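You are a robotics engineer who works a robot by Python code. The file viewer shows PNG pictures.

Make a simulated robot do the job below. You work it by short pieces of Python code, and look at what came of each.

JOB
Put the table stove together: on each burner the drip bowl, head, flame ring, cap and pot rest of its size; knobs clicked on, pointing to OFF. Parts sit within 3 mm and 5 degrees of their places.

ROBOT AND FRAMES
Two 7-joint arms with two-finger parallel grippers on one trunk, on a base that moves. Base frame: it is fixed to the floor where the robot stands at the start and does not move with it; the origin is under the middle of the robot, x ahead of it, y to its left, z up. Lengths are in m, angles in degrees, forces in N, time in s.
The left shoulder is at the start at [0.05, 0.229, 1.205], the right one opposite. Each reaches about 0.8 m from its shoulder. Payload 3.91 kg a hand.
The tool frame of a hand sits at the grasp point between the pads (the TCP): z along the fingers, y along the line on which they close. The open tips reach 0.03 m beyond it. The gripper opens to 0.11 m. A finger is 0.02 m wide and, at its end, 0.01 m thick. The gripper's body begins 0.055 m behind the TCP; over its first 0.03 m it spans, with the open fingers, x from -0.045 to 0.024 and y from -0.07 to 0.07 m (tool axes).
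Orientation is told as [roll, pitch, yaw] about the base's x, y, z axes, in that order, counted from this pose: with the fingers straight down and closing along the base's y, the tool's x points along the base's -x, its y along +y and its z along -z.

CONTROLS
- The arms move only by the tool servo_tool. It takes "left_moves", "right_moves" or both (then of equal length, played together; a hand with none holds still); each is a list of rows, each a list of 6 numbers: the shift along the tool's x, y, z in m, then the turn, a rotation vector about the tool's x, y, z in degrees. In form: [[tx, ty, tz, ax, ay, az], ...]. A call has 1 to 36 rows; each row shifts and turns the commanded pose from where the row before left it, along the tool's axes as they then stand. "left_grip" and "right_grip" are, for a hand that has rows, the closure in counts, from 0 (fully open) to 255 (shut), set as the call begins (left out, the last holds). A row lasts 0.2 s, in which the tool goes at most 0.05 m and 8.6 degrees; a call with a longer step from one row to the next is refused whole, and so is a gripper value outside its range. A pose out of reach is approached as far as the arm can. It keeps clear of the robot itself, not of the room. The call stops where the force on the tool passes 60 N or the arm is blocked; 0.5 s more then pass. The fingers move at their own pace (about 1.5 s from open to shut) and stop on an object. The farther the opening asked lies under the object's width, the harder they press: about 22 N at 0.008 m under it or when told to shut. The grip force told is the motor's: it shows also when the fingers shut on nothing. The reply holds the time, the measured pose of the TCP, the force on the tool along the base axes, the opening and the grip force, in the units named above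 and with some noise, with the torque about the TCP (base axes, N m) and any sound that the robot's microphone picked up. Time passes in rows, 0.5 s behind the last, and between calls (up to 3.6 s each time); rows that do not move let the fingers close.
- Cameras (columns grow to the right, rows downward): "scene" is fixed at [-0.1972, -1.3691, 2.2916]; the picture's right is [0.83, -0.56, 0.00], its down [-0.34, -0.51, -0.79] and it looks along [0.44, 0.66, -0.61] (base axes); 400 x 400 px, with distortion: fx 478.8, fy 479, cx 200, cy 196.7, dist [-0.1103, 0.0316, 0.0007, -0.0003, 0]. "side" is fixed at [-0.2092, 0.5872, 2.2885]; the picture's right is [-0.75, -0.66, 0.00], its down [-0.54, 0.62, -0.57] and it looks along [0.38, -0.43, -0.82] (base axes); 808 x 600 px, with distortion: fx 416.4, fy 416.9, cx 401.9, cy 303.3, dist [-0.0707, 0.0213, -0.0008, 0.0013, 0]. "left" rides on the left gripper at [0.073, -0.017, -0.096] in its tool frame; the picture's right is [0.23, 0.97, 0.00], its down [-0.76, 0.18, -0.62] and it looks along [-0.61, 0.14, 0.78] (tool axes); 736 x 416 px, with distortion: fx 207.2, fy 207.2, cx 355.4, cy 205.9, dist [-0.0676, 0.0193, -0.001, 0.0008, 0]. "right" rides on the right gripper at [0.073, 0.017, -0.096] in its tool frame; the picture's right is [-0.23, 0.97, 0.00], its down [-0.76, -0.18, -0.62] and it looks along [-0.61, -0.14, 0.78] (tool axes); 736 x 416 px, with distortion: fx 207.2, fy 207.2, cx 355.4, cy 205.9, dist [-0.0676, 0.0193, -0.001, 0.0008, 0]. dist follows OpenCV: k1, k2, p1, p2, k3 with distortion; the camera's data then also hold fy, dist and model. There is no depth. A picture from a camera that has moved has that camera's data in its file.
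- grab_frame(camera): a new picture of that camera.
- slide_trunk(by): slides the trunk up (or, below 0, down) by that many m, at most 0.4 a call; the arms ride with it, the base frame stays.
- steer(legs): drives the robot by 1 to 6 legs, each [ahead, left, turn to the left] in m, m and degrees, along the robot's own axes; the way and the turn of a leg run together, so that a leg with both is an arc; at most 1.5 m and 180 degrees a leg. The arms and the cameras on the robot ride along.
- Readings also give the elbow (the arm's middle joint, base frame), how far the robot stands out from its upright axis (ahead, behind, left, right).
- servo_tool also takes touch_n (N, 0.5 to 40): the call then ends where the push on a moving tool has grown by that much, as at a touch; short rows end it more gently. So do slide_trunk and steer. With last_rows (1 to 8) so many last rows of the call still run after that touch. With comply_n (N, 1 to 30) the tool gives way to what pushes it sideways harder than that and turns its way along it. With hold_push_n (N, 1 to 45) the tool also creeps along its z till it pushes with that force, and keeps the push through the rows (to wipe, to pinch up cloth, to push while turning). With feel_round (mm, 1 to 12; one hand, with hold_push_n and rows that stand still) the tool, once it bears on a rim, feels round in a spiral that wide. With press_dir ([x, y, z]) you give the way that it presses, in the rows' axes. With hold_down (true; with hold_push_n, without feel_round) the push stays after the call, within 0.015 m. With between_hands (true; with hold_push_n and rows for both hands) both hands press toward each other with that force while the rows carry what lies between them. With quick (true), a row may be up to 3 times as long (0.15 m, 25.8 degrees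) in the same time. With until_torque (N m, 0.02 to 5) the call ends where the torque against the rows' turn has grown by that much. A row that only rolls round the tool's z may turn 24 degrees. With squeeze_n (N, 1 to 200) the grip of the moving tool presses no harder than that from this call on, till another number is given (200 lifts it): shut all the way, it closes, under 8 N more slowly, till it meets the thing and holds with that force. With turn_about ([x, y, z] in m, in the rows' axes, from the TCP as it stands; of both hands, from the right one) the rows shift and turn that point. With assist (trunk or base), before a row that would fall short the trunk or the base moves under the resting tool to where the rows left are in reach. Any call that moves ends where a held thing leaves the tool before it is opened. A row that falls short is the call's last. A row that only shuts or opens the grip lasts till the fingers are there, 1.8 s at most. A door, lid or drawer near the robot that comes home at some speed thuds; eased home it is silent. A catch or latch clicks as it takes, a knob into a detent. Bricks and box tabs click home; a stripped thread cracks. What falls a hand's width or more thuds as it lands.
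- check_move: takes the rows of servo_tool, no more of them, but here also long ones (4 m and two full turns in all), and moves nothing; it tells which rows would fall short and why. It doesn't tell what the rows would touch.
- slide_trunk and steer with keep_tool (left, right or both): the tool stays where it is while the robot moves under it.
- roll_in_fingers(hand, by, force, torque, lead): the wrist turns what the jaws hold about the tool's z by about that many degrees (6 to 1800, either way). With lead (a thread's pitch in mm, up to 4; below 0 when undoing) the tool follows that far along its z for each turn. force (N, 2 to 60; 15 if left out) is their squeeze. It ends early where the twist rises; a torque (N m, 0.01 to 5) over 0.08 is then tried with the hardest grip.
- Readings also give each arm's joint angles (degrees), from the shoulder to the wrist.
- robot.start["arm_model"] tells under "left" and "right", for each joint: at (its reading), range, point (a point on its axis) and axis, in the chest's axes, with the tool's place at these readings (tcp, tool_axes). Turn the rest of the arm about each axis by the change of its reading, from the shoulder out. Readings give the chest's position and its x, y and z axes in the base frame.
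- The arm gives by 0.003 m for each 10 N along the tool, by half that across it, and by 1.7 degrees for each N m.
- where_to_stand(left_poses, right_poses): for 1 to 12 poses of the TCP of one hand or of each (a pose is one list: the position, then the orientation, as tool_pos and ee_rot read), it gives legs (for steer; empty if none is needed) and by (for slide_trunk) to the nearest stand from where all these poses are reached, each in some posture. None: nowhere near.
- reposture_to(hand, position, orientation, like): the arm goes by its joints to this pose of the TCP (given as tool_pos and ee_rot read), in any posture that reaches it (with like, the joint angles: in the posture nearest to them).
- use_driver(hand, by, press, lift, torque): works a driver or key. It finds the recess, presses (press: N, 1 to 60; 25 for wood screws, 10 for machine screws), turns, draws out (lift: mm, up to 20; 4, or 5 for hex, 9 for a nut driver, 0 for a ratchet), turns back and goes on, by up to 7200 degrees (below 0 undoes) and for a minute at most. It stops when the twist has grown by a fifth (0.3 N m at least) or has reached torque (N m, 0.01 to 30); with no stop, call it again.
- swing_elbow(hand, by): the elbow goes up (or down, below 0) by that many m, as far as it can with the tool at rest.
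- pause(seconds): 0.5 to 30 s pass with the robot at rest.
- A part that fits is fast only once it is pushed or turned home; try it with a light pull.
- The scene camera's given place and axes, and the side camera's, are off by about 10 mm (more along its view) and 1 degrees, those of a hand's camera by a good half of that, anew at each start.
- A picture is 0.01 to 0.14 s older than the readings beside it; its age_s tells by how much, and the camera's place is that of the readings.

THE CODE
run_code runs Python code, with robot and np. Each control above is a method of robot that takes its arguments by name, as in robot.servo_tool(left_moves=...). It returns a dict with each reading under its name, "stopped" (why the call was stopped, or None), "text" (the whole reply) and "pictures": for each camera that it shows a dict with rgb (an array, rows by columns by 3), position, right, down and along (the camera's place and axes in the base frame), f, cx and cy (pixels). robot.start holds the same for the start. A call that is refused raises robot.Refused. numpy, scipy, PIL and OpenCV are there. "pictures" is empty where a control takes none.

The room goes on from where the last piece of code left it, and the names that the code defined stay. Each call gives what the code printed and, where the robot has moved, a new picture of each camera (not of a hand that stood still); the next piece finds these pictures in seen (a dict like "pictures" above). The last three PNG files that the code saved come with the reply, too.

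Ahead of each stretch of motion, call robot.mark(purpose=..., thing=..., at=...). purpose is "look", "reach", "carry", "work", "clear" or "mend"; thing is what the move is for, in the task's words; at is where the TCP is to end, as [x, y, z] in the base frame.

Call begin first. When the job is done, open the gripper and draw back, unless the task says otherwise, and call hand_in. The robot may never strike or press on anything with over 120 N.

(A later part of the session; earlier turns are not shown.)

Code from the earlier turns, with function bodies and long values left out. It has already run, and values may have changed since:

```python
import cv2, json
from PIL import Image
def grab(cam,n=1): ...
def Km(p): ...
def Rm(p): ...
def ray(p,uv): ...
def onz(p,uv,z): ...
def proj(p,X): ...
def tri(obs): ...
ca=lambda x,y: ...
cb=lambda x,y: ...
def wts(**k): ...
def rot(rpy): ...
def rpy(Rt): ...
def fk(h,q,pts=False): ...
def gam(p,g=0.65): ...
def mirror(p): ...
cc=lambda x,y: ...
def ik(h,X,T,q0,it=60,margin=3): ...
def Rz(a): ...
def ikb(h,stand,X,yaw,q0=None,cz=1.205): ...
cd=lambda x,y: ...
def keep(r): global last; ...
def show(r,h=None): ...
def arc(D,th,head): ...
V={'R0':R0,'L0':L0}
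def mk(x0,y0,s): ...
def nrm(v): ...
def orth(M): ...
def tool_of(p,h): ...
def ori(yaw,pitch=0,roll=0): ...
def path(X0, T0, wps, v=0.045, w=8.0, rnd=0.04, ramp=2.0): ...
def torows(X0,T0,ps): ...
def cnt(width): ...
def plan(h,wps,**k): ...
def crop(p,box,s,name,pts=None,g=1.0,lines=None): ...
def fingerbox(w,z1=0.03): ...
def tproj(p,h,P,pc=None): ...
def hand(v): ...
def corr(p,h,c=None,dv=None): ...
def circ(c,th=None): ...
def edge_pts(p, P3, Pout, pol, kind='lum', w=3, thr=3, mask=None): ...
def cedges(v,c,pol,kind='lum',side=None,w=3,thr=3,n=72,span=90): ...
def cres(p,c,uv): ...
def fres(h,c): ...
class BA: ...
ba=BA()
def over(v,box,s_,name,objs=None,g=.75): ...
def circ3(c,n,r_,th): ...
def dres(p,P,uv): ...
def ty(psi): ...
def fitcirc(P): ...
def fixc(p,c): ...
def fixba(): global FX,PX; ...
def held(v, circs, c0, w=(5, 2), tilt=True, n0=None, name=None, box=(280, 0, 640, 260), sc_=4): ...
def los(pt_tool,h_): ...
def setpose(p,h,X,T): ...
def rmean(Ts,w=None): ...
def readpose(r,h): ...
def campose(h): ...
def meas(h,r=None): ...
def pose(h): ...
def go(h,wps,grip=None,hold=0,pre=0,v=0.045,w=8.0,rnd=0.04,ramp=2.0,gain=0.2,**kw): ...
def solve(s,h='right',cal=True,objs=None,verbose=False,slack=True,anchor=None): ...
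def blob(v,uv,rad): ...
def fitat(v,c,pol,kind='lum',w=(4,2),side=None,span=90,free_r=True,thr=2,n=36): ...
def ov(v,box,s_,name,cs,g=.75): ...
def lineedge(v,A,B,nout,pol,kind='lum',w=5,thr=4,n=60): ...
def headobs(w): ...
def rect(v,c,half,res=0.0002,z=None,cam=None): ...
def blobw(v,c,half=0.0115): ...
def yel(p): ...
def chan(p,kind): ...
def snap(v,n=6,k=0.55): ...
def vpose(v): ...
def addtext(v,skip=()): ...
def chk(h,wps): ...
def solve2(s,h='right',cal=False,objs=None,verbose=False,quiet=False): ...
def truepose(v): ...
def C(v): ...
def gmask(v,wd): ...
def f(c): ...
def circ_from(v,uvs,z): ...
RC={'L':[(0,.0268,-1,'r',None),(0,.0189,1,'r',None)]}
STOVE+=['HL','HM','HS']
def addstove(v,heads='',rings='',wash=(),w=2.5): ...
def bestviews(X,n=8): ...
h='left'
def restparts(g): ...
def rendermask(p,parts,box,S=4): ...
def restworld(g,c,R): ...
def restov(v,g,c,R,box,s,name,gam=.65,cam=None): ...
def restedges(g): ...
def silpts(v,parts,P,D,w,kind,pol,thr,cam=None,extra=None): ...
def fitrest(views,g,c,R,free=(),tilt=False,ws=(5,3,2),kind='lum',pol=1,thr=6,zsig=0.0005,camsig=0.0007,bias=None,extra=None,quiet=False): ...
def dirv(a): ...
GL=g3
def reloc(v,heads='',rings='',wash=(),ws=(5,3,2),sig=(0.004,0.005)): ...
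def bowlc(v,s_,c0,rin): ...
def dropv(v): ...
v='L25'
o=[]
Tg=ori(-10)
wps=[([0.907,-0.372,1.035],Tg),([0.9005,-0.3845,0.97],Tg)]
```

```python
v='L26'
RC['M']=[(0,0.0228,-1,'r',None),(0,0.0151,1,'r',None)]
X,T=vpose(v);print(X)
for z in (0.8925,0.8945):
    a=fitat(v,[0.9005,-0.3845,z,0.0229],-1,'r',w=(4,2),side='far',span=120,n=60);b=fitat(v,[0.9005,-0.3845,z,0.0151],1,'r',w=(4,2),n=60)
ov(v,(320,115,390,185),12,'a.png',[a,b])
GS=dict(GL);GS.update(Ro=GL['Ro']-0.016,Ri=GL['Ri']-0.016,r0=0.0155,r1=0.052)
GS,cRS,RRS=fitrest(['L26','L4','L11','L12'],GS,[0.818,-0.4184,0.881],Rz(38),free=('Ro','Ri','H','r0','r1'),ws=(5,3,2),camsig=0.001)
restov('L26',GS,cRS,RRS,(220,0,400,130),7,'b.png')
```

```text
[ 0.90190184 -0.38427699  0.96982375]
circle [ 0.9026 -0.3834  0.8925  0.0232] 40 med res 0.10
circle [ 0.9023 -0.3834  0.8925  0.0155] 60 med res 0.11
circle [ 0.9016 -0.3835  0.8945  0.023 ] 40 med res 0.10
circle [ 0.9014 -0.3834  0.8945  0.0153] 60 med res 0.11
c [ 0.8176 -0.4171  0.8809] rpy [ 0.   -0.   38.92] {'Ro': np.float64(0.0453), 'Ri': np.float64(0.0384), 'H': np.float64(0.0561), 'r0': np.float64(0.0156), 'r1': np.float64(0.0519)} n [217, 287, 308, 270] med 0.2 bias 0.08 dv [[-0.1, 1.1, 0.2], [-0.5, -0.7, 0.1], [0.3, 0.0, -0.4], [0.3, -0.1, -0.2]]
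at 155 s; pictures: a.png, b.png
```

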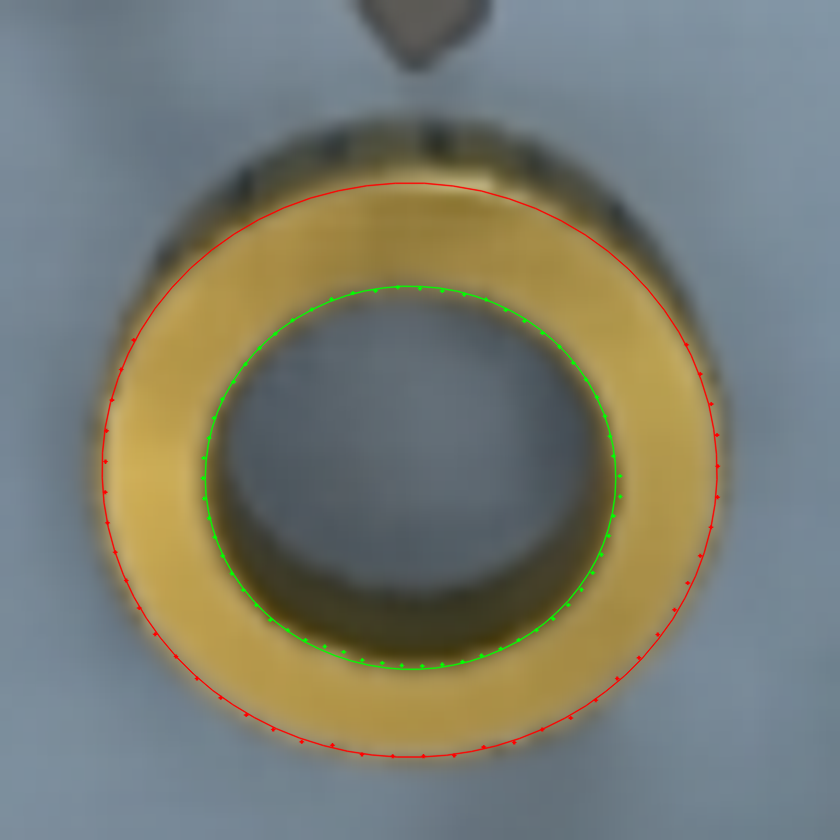

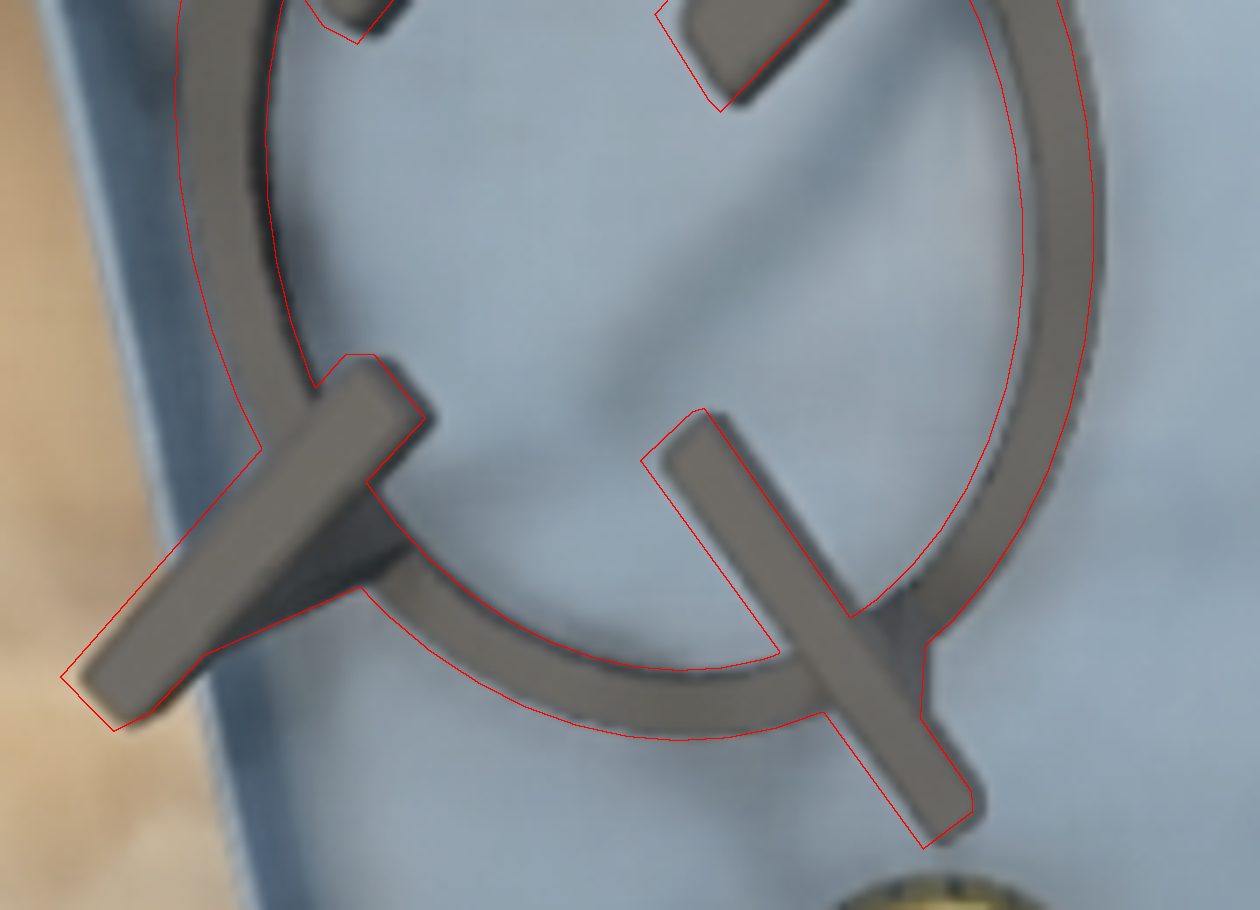

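```python
X0,T0=pose(h)
go(h,[(X0+[-0.0003,0.0008,-0.0528],None)],v=0.025,ramp=1.5)
snap('L27',8)
ct,nt=held('L27',RC['M'],[0,0,0.0225],tilt=False,name='a.png',box=(280,110,430,240),sc_=6)
```

```text
t155.8 4rows cmd [ 0.9007 -0.3835  0.9172] [  0.1   0.  -10. ] meas-cmd [0.2 0.9 0.3] [ 0.2 -0.  -0.1] F [-0.2, -0.7, 0.1] M [0.0, 0.02, -0.01] w 0.0606 gf 0.1 
    q [75.3, 62.0, -85.7, 30.9, 93.9, -79.8, 48.1] chest [0.2347, 0.0633, 1.2008]
held centre(tool) [ 0.0011 -0.0009  0.0199] tilt deg(tool x,y) [0.03 0.18] med res 0.27 world [ 0.8995 -0.3837  0.8974]
at 156 s; pictures: scene, left, side, a.png
```

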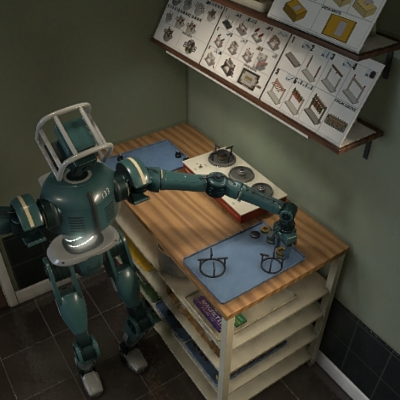

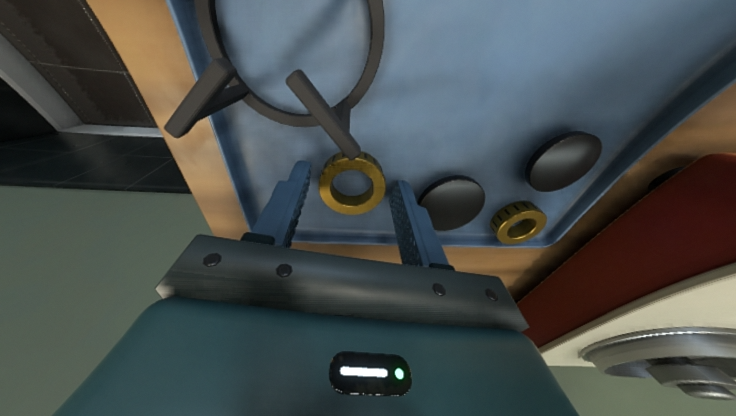

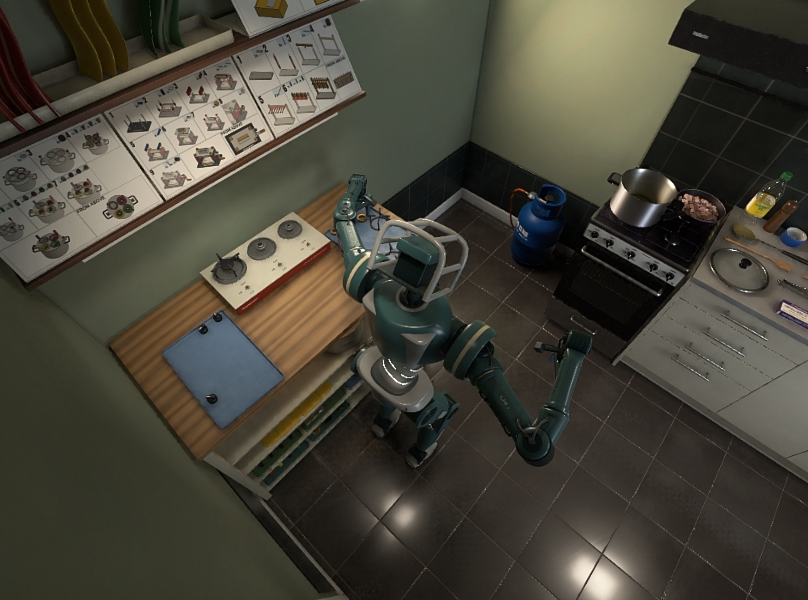

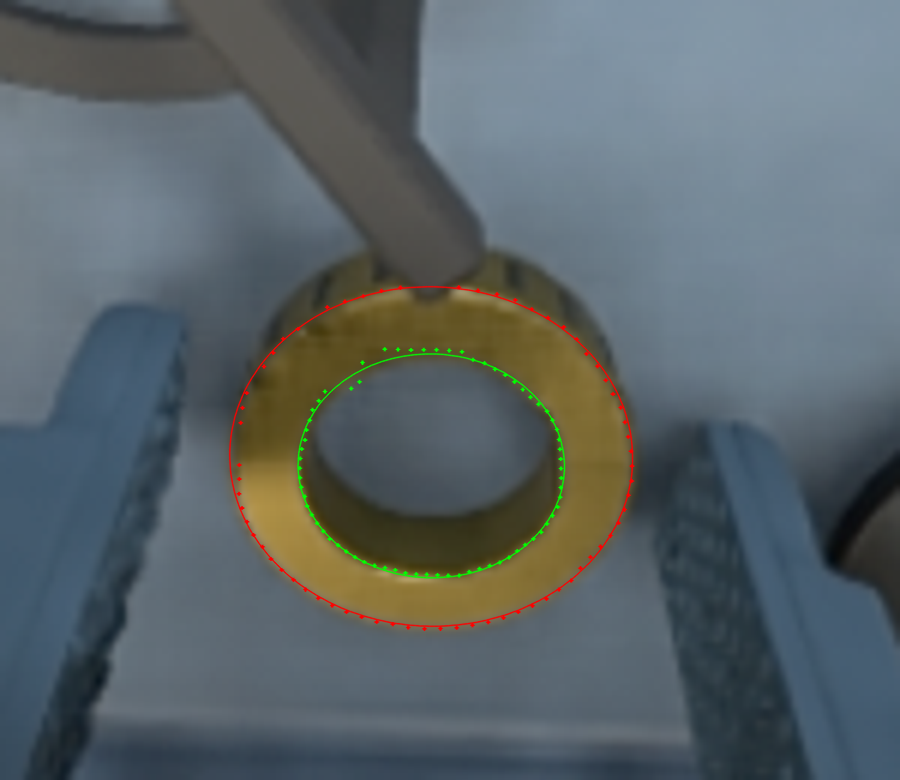

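```python
go(h,[],grip=255,hold=1)
snap('L28',8)
g2,c2,R2=fitrest(['L28'],GS,cRS,RRS,ws=(5,3,2),zsig=0.01)
RC['M']=[(0,0.0230,-1,'r',None),(0,0.0152,1,'r',None)]
ct,nt=held('L28',RC['M'],[0,0,0.0225],tilt=False,name='a.png',box=(280,110,430,240),sc_=6)
ctL,_=held('L6',RC['L'],[0,0,0.0225],tilt=False)
print(vpose('L28')[0],vpose('L6')[0])
```

```text
t156.8 1rows cmd [ 0.9007 -0.3835  0.9172] [  0.1   0.  -10. ] meas-cmd [0.2 0.6 0.3] [ 0.1  0.  -0.1] F [0.0, 0.1, -0.1] M [-0.01, 0.0, 0.01] w 0.0457 gf 22.6 
    q [75.3, 62.1, -85.7, 31.0, 93.9, -79.8, 48.1] chest [0.2346, 0.0632, 1.2008]
c [ 0.8177 -0.4161  0.8811] rpy [ 0.   -0.   39.14] {} n [172] med 0.11 bias -0.05 dv [[0.0, -0.0, 0.0]]
held centre(tool) [ 0.0005 -0.0004  0.0215] tilt deg(tool x,y) [0.03 0.14] med res 0.21 world [ 0.9002 -0.3834  0.8959]
held centre(tool) [0.0022 0.     0.0211] tilt deg(tool x,y) [ 0.1  -0.06] med res 0.12 world [ 0.7056 -0.422   0.8956]
[ 0.90078393 -0.38312395  0.91738666] [ 0.70562093 -0.42419883  0.91671713]
at 157 s; pictures: scene, left, side, a.png
```

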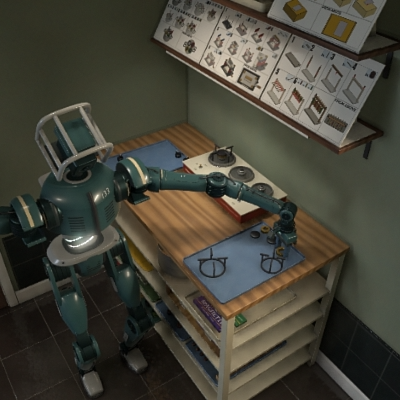

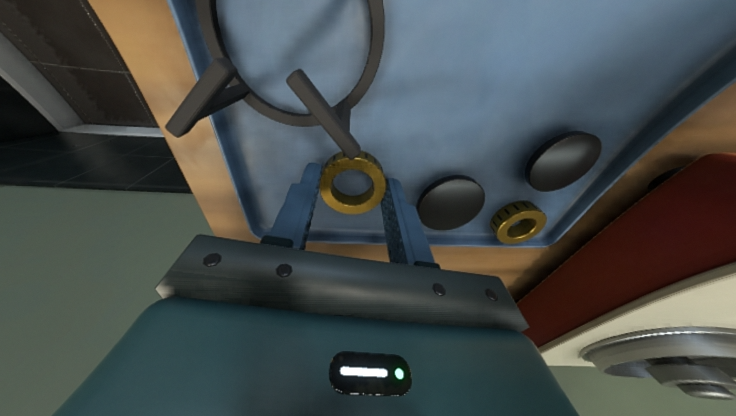

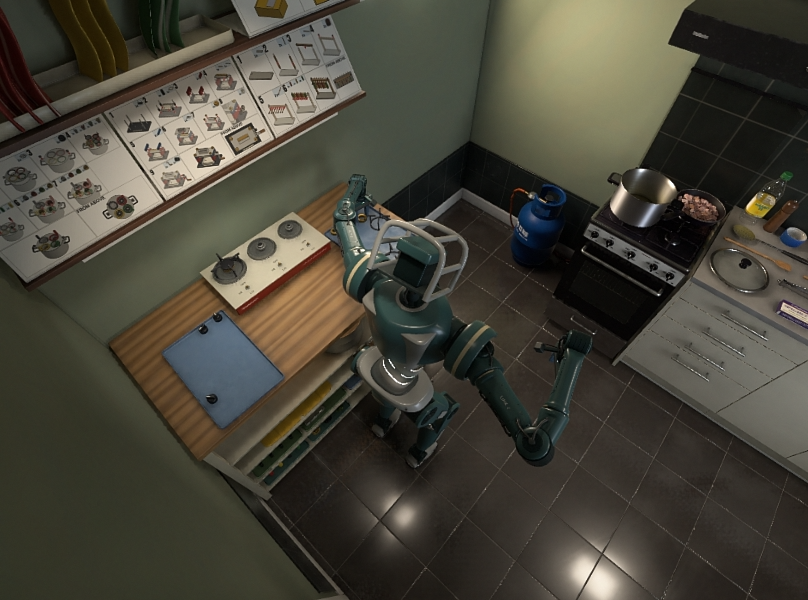

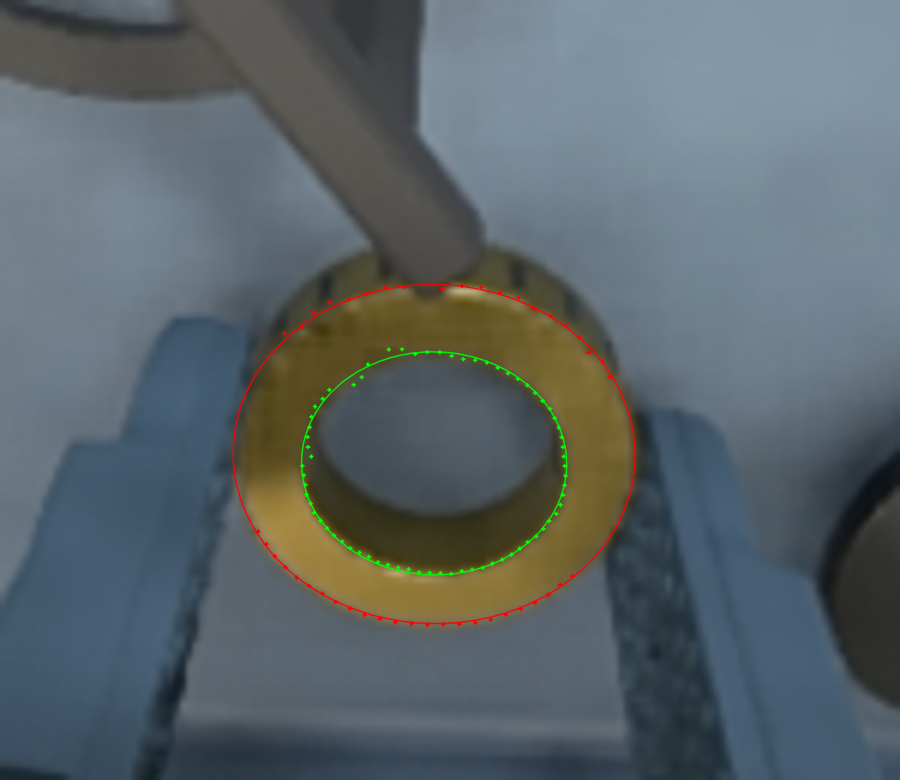

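```python
ringt=np.array([0.0,-0.0002,0.0224])
X0,T0=pose(h);Tp=ori(-10)
Xp=np.array([1.0470,0.0812,1.0225])
wps=[(X0+[0.002,0.002,0.075],None),([0.94,-0.25,1.06],None),([1.042,0.068,1.062],Tp),(Xp,Tp)]
print(chk(h,wps))
robot.mark(purpose='carry',thing='medium flame ring',at=[1.0462,0.0807,1.01])
go(h,wps,rnd=0.03,hold=1)
snap('L29',8);v='L29'
ba.DD[v]=np.r_[-0.0012,-0.0007,-0.0015,0,0,0]
Xt,Tt=reloc(v,'S','SM',[],ws=(3,2,1.5));print('ring',Xt+Tt@ringt,ba.c('HM','dark'))
p=C(v)
crop(V[v],(290,100,420,230),8,'a.png',g=.65,lines=[proj(p,circ(np.r_[Xt+Tt@ringt,0.0152])),proj(p,circ(ba.c('HM','dark')))])
over(v,(0,0,736,300),2,'b.png',objs=['HS','bS','bM'])
```

```text
every row is in reach
t160.5 17rows cmd [1.0469 0.0813 1.0223] [  0.  -0. -10.] meas-cmd [-0.5  0.7 -0.9] [ 0.1 -0.  -0.1] F [-0.5, -0.4, -2.7] M [0.01, -0.02, 0.0] w 0.0457 gf 21.7 
    q [97.3, 115.8, -83.6, 40.1, 77.9, -95.9, 3.2] chest [0.2337, 0.0637, 1.1989]
[('OFF1', [-1.8, 1.5])]
[('OFF1', [-0.1, 0.3])]
[('OFF1', [-0.1, 0.5])]
   L29 HS dark 27 mean -0.06 rms 0.15
   L29 bS ring 46 mean 0.16 rms 0.17
   L29 bM ring 45 mean -0.34 rms 0.38
   L29 OFF1 [ 0.  -0.5]
L29 offset [-2.4 -0.5 -0.9] [-0.06 -0.06 -0.23]
tool [1.0443 0.0811 1.021 ] [  0.03  -0.07 -10.32] CMD [1.0469 0.0813 1.0223]
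ring [1.04429149 0.08095295 0.99864412] [1.04636349 0.08032406 0.97787517 0.01033804]
at 161 s; pictures: scene, left, side, a.png, b.png
```

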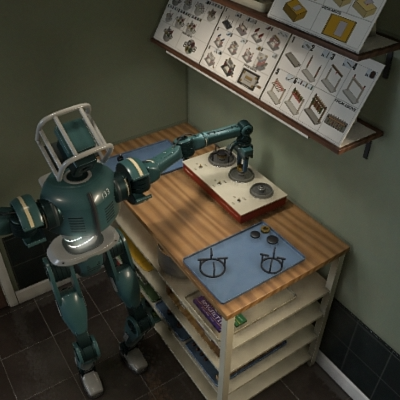

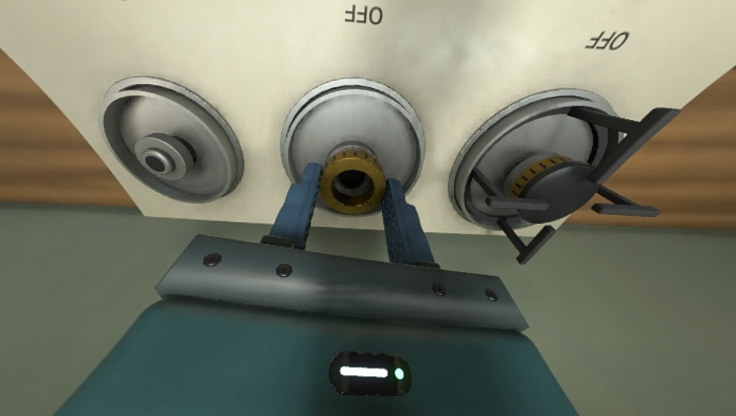

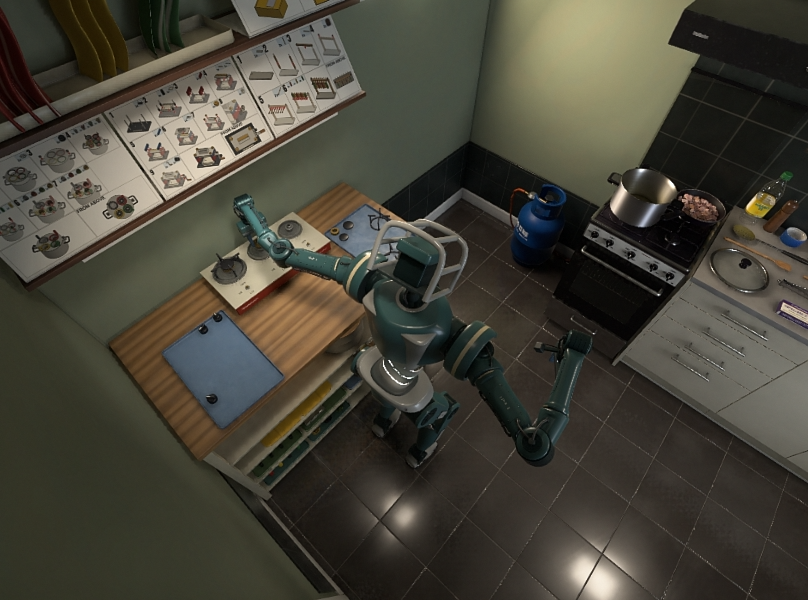

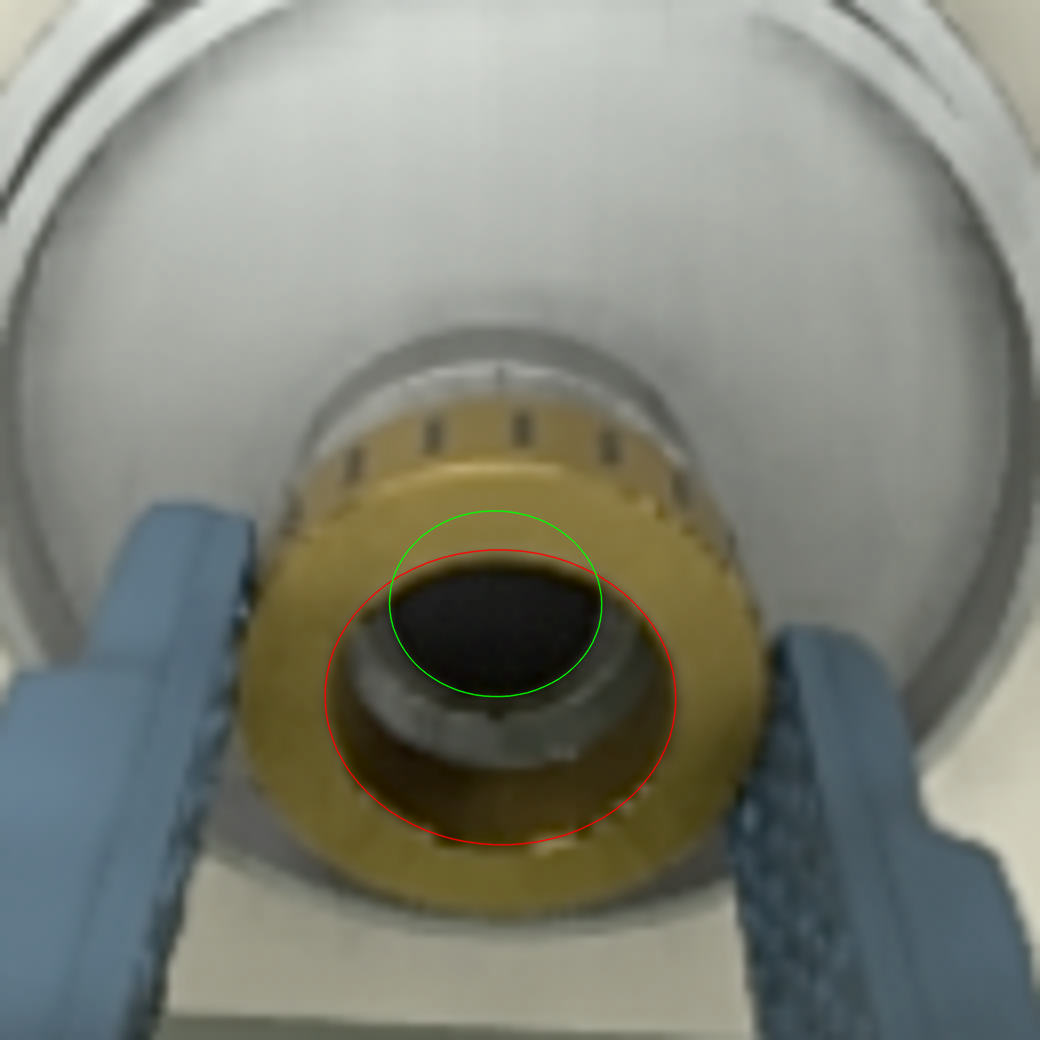

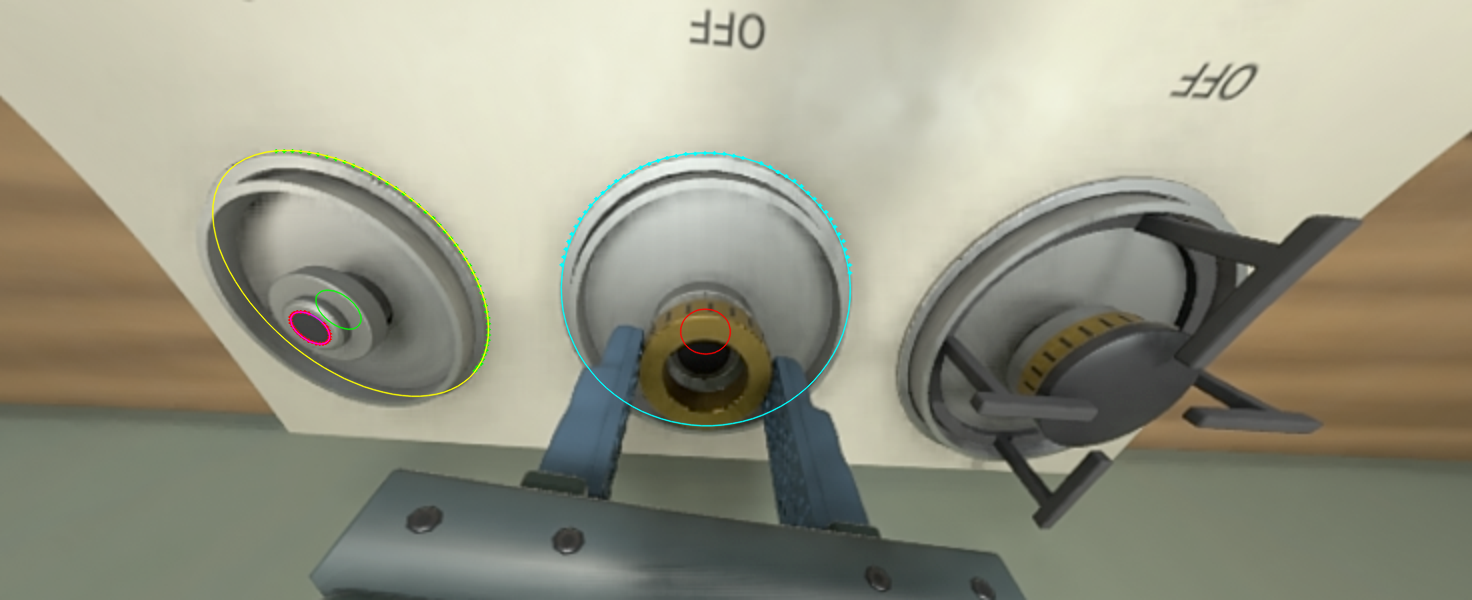

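```python
X0,T0=pose(h);d=np.array([0.0014,-0.0003,0])
go(h,[(X0+d+[0,0,-0.001],None),(X0+d+[0,0,-0.019],None)],v=0.004,ramp=0,rnd=0.001,touch_n=5)
snap('L30',8);v='L30'
ba.DD[v]=np.r_[-0.0012,-0.0007,-0.0015,0,0,0]
Xt,Tt=reloc(v,'S','SM',[],ws=(3,2,1.5));print('ring',Xt+Tt@ringt,ba.c('HM','dark'))
p=C(v)
crop(V[v],(290,100,420,230),8,'a.png',g=.65,lines=[proj(p,circ(np.r_[Xt+Tt@ringt,0.0152])),proj(p,circ(ba.c('HM','dark')))])
```

```text
t162.1 5rows cmd [1.0483 0.081  1.0097] [  0.  -0. -10.] meas-cmd [-0.1 -0.3 -0. ] [ 0.1 -0.  -0.1] F [-0.7, -0.5, 1.2] M [0.0, -0.02, -0.01] w 0.0457 gf 21.9 
    q [99.3, 115.4, -86.5, 39.2, 78.2, -94.4, 2.9] chest [0.2335, 0.0637, 1.1989]
    ["stopped in row 5 (left hand): the force on the tool changed by as much as was asked; the commanded pose now lies on the row's line, as far along as the tool got"]
[]
[]
[]
   L30 HS dark 26 mean -0.03 rms 0.15
   L30 bS ring 46 mean 0.07 rms 0.16
   L30 bM ring 46 mean -0.12 rms 0.32
L30 offset [-2.2 -0.9 -2.1] [-0.37 -0.04 -0.29]
tool [1.0461 0.08   1.0075] [ -0.29  -0.11 -10.39] CMD [1.0483 0.081  1.0097]
ring [1.04603893 0.07968828 0.98511318] [1.04638463 0.0802616  0.97782415 0.0103417 ]
at 162 s; pictures: scene, left, side, a.png
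```

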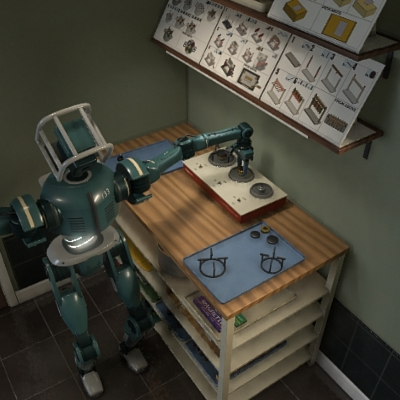

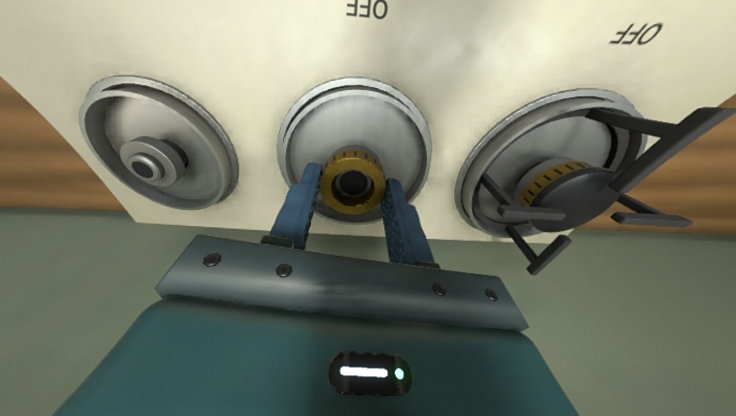

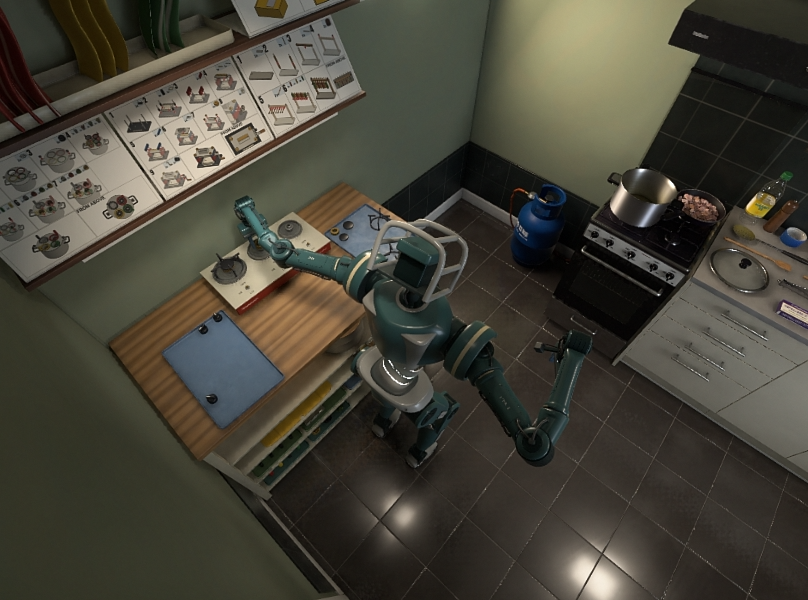

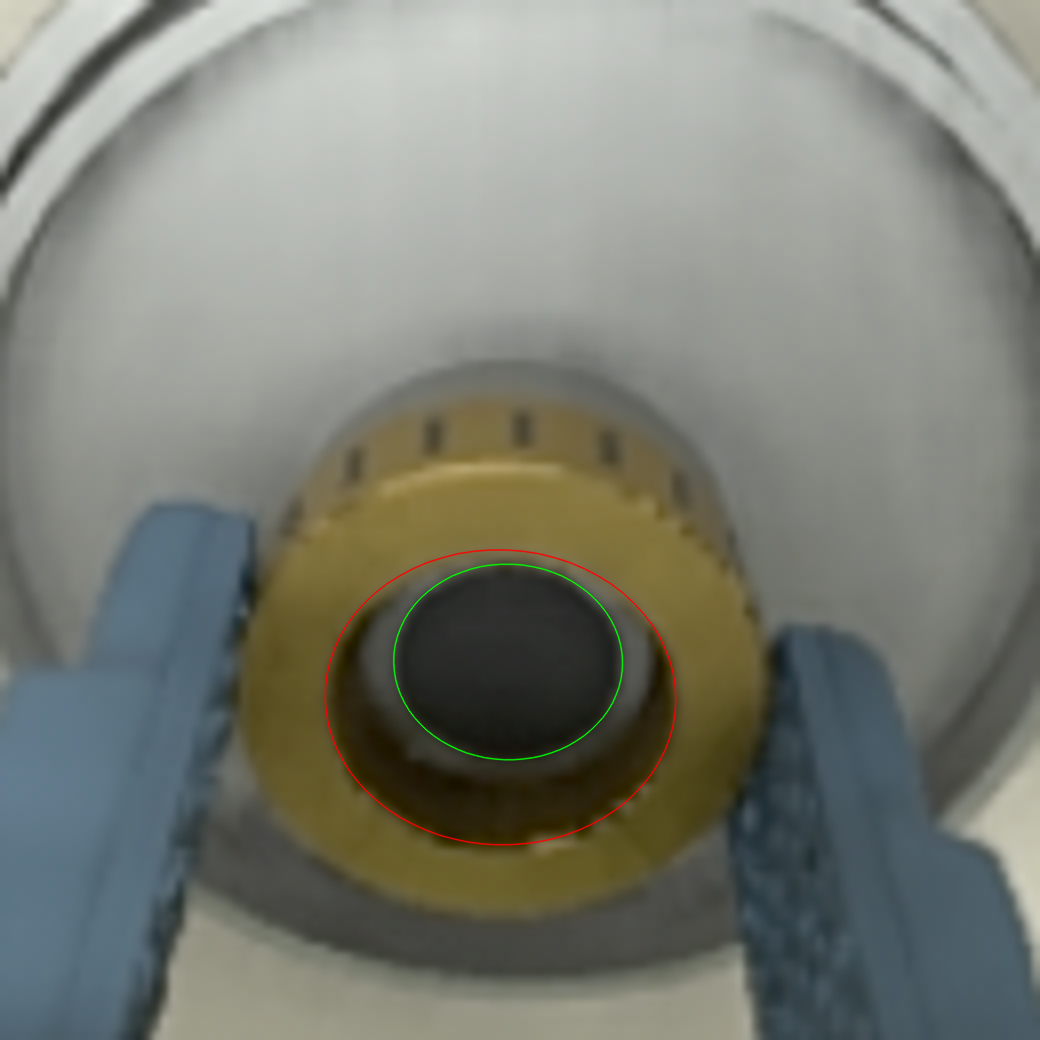

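```python
X0,T0=pose(h)
robot.mark(purpose='clear',thing='medium flame ring',at=(X0+[0,0,.045]).tolist())
go(h,[(X0+[0,0,.045],None)],grip=cnt(0.058),pre=2,ramp=1.5)
snap('L31',8)
crop(V['L31'],(280,60,430,210),6,'a.png',g=.7)
def rectgrid(v,c,half,z,name,res=0.0001,step=0.01,g=.7):
    im,P=rect(v,[c[0],c[1],z],half,res);im=(255*(im/255.)**g).astype(np.uint8).copy();n=im.shape[0]
    for x in np.arange(np.ceil((c[0]-half)/step)*step,c[0]+half,step):
        r_=int(round((c[0]+half-x)/res));cv2.line(im,(0,r_),(12,r_),(255,0,0),1);cv2.putText(im,'%.3f'%x,(14,r_+4),0,.4,(255,0,0),1)
        for y in np.arange(np.ceil((c[1]-half)/step)*step,c[1]+half,step):
            cc=int(round((c[1]+half-y)/res));cv2.drawMarker(im,(cc,r_),(255,0,0),cv2.MARKER_CROSS,7,1)
    for y in np.arange(np.ceil((c[1]-half)/step)*step,c[1]+half,step):
        cc=int(round((c[1]+half-y)/res));cv2.putText(im,'%.3f'%y,(cc-22,12),0,.4,(255,0,0),1)
    Image.fromarray(im).save(name);return im
rectgrid('L25',[0.93,-0.23],0.045,0.888,'b.png');rectgrid('L17',[0.93,-0.23],0.045,0.888,'c.png');
```

```text
t163.9 5rows cmd [1.0482 0.0813 1.0549] [  0.   -0.  -10.1] meas-cmd [-0.7  1.1  1.4] [ 0.1 -0.  -0.2] F [0.3, -1.0, -0.5] M [0.02, 0.03, -0.01] w 0.0579 gf 0.1 
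    q [91.3, 114.2, -74.8, 37.7, 76.5, -99.5, 2.0] chest [0.2335, 0.0638, 1.1989]
at 164 s; pictures: scene, left, side, a.png, b.png, c.png
```

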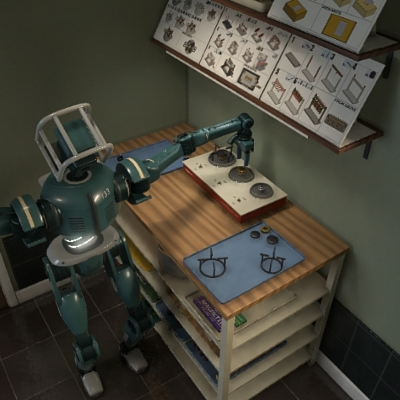

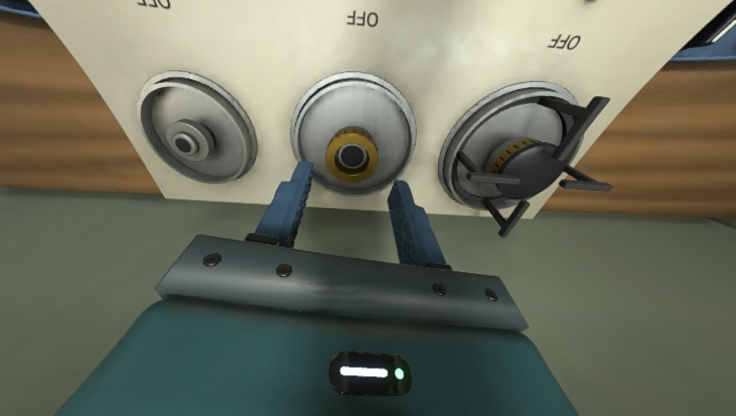

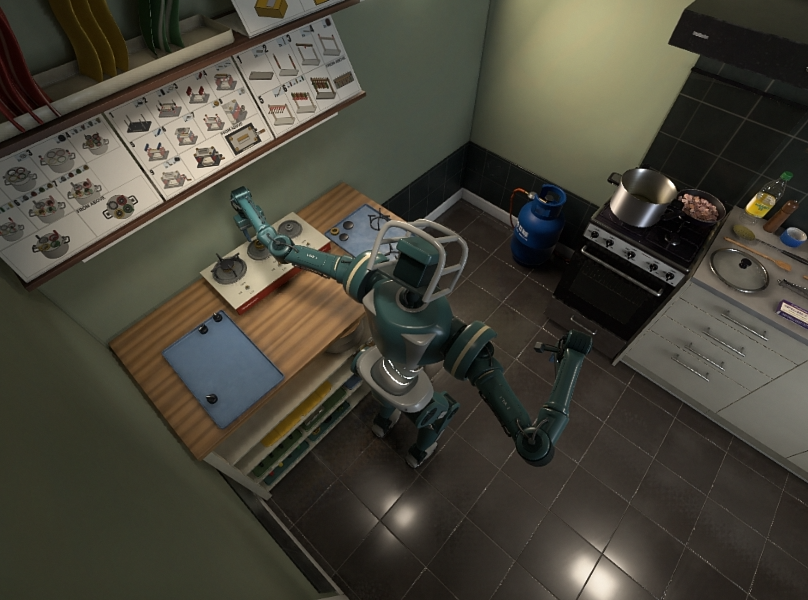

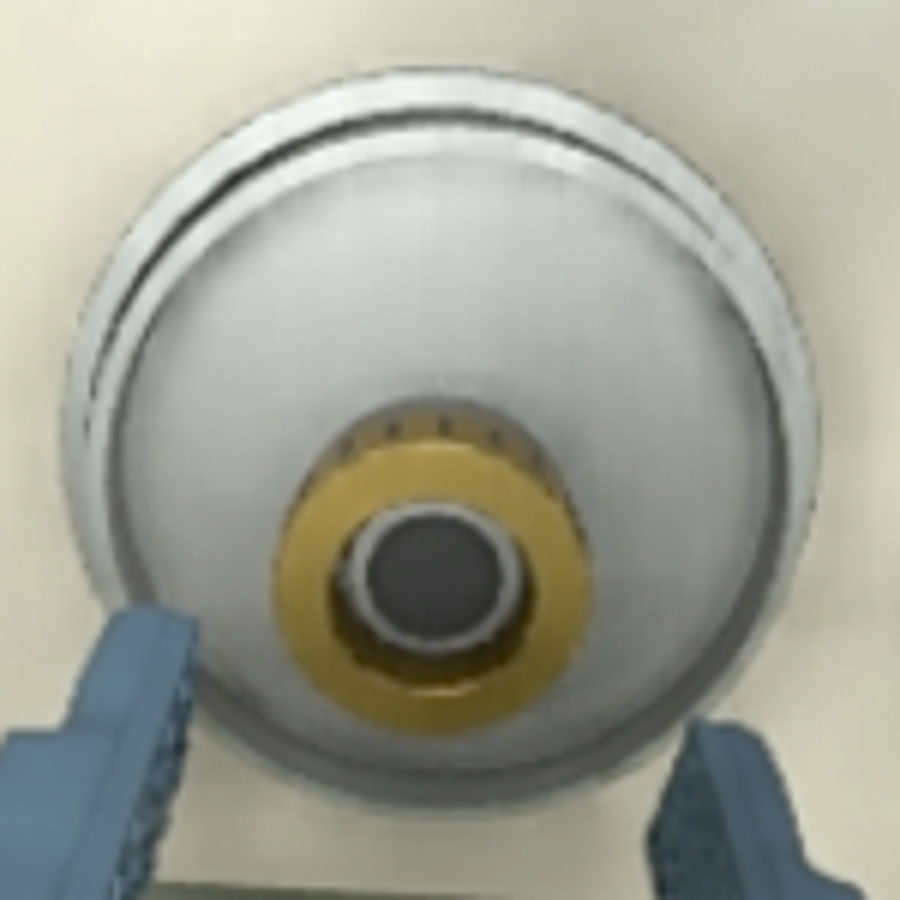

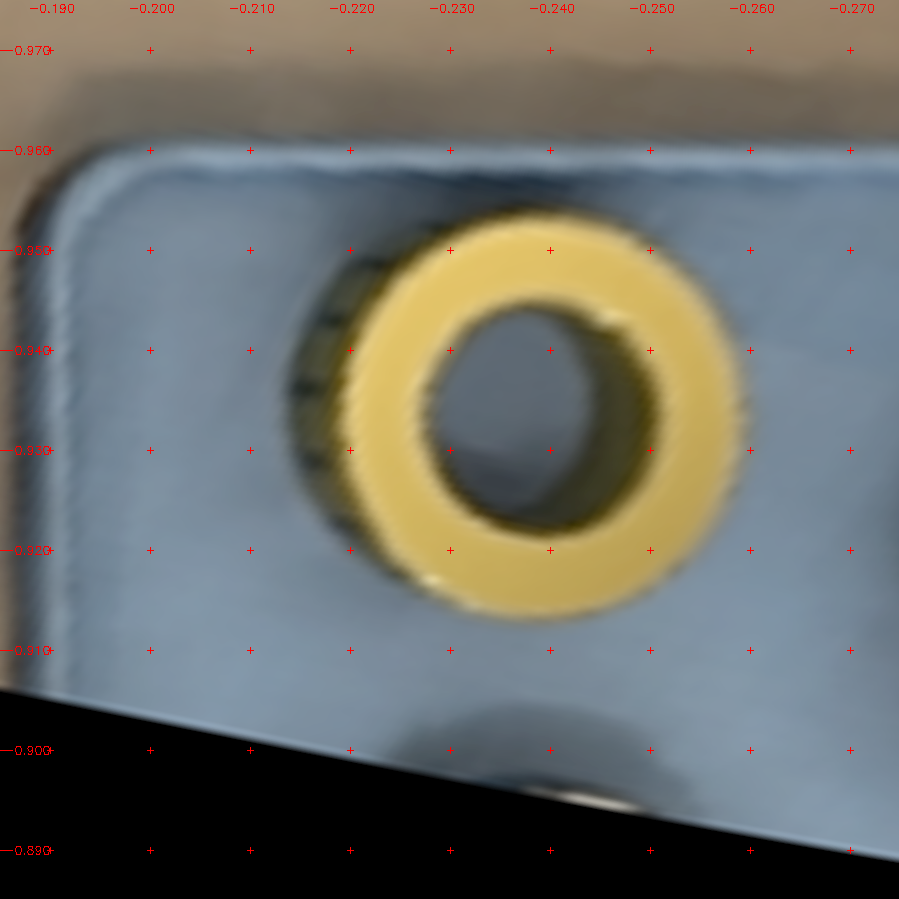

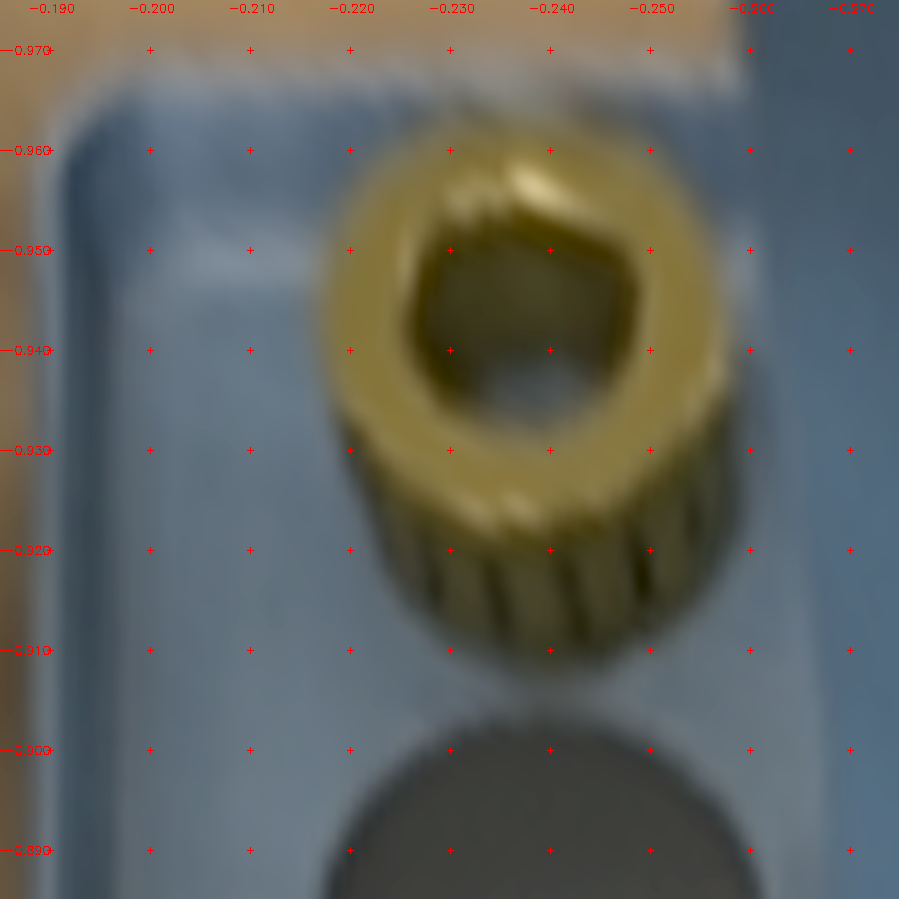

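```python
Tg=ori(-8)
wps=[([0.94,-0.22,1.04],Tg),([0.9332,-0.2370,0.965],Tg)]
print(chk(h,wps+[([0.9332,-0.237,0.917],Tg)]))
robot.mark(purpose='reach',thing='small flame ring',at=[0.933,-0.237,0.917])
go(h,wps,grip=cnt(0.052),rnd=0.03)
snap('L32',8);v='L32';X,T=vpose(v);print(X)
a=fitat(v,[0.933,-0.237,0.895,0.0196],-1,'r',w=(4,2),side='far',span=120,n=60);b=fitat(v,[0.933,-0.237,0.895,0.0117],1,'r',w=(4,2),n=60)
ov(v,(240,70,440,220),6,'a.png',[a,b])
```

```text
every row is in reach
t166.4 11rows cmd [ 0.933  -0.2372  0.965 ] [-0.  0. -8.] meas-cmd [-1.1 -0.9  0. ] [-0.2  0.2 -0.1] F [0.8, 0.4, -0.3] M [-0.03, -0.01, -0.02] w 0.0519 gf 0.0 
    q [88.9, 93.5, -98.5, 65.8, 94.3, -81.1, 53.7] chest [0.234, 0.0626, 1.2027]
[ 0.93250965 -0.23759593  0.96501517]
circle [ 0.9361 -0.2376  0.895   0.0192] 40 med res 0.14
circle [ 0.9354 -0.2377  0.895   0.0117] 60 med res 0.12
at 166 s; pictures: scene, left, side, a.png
```

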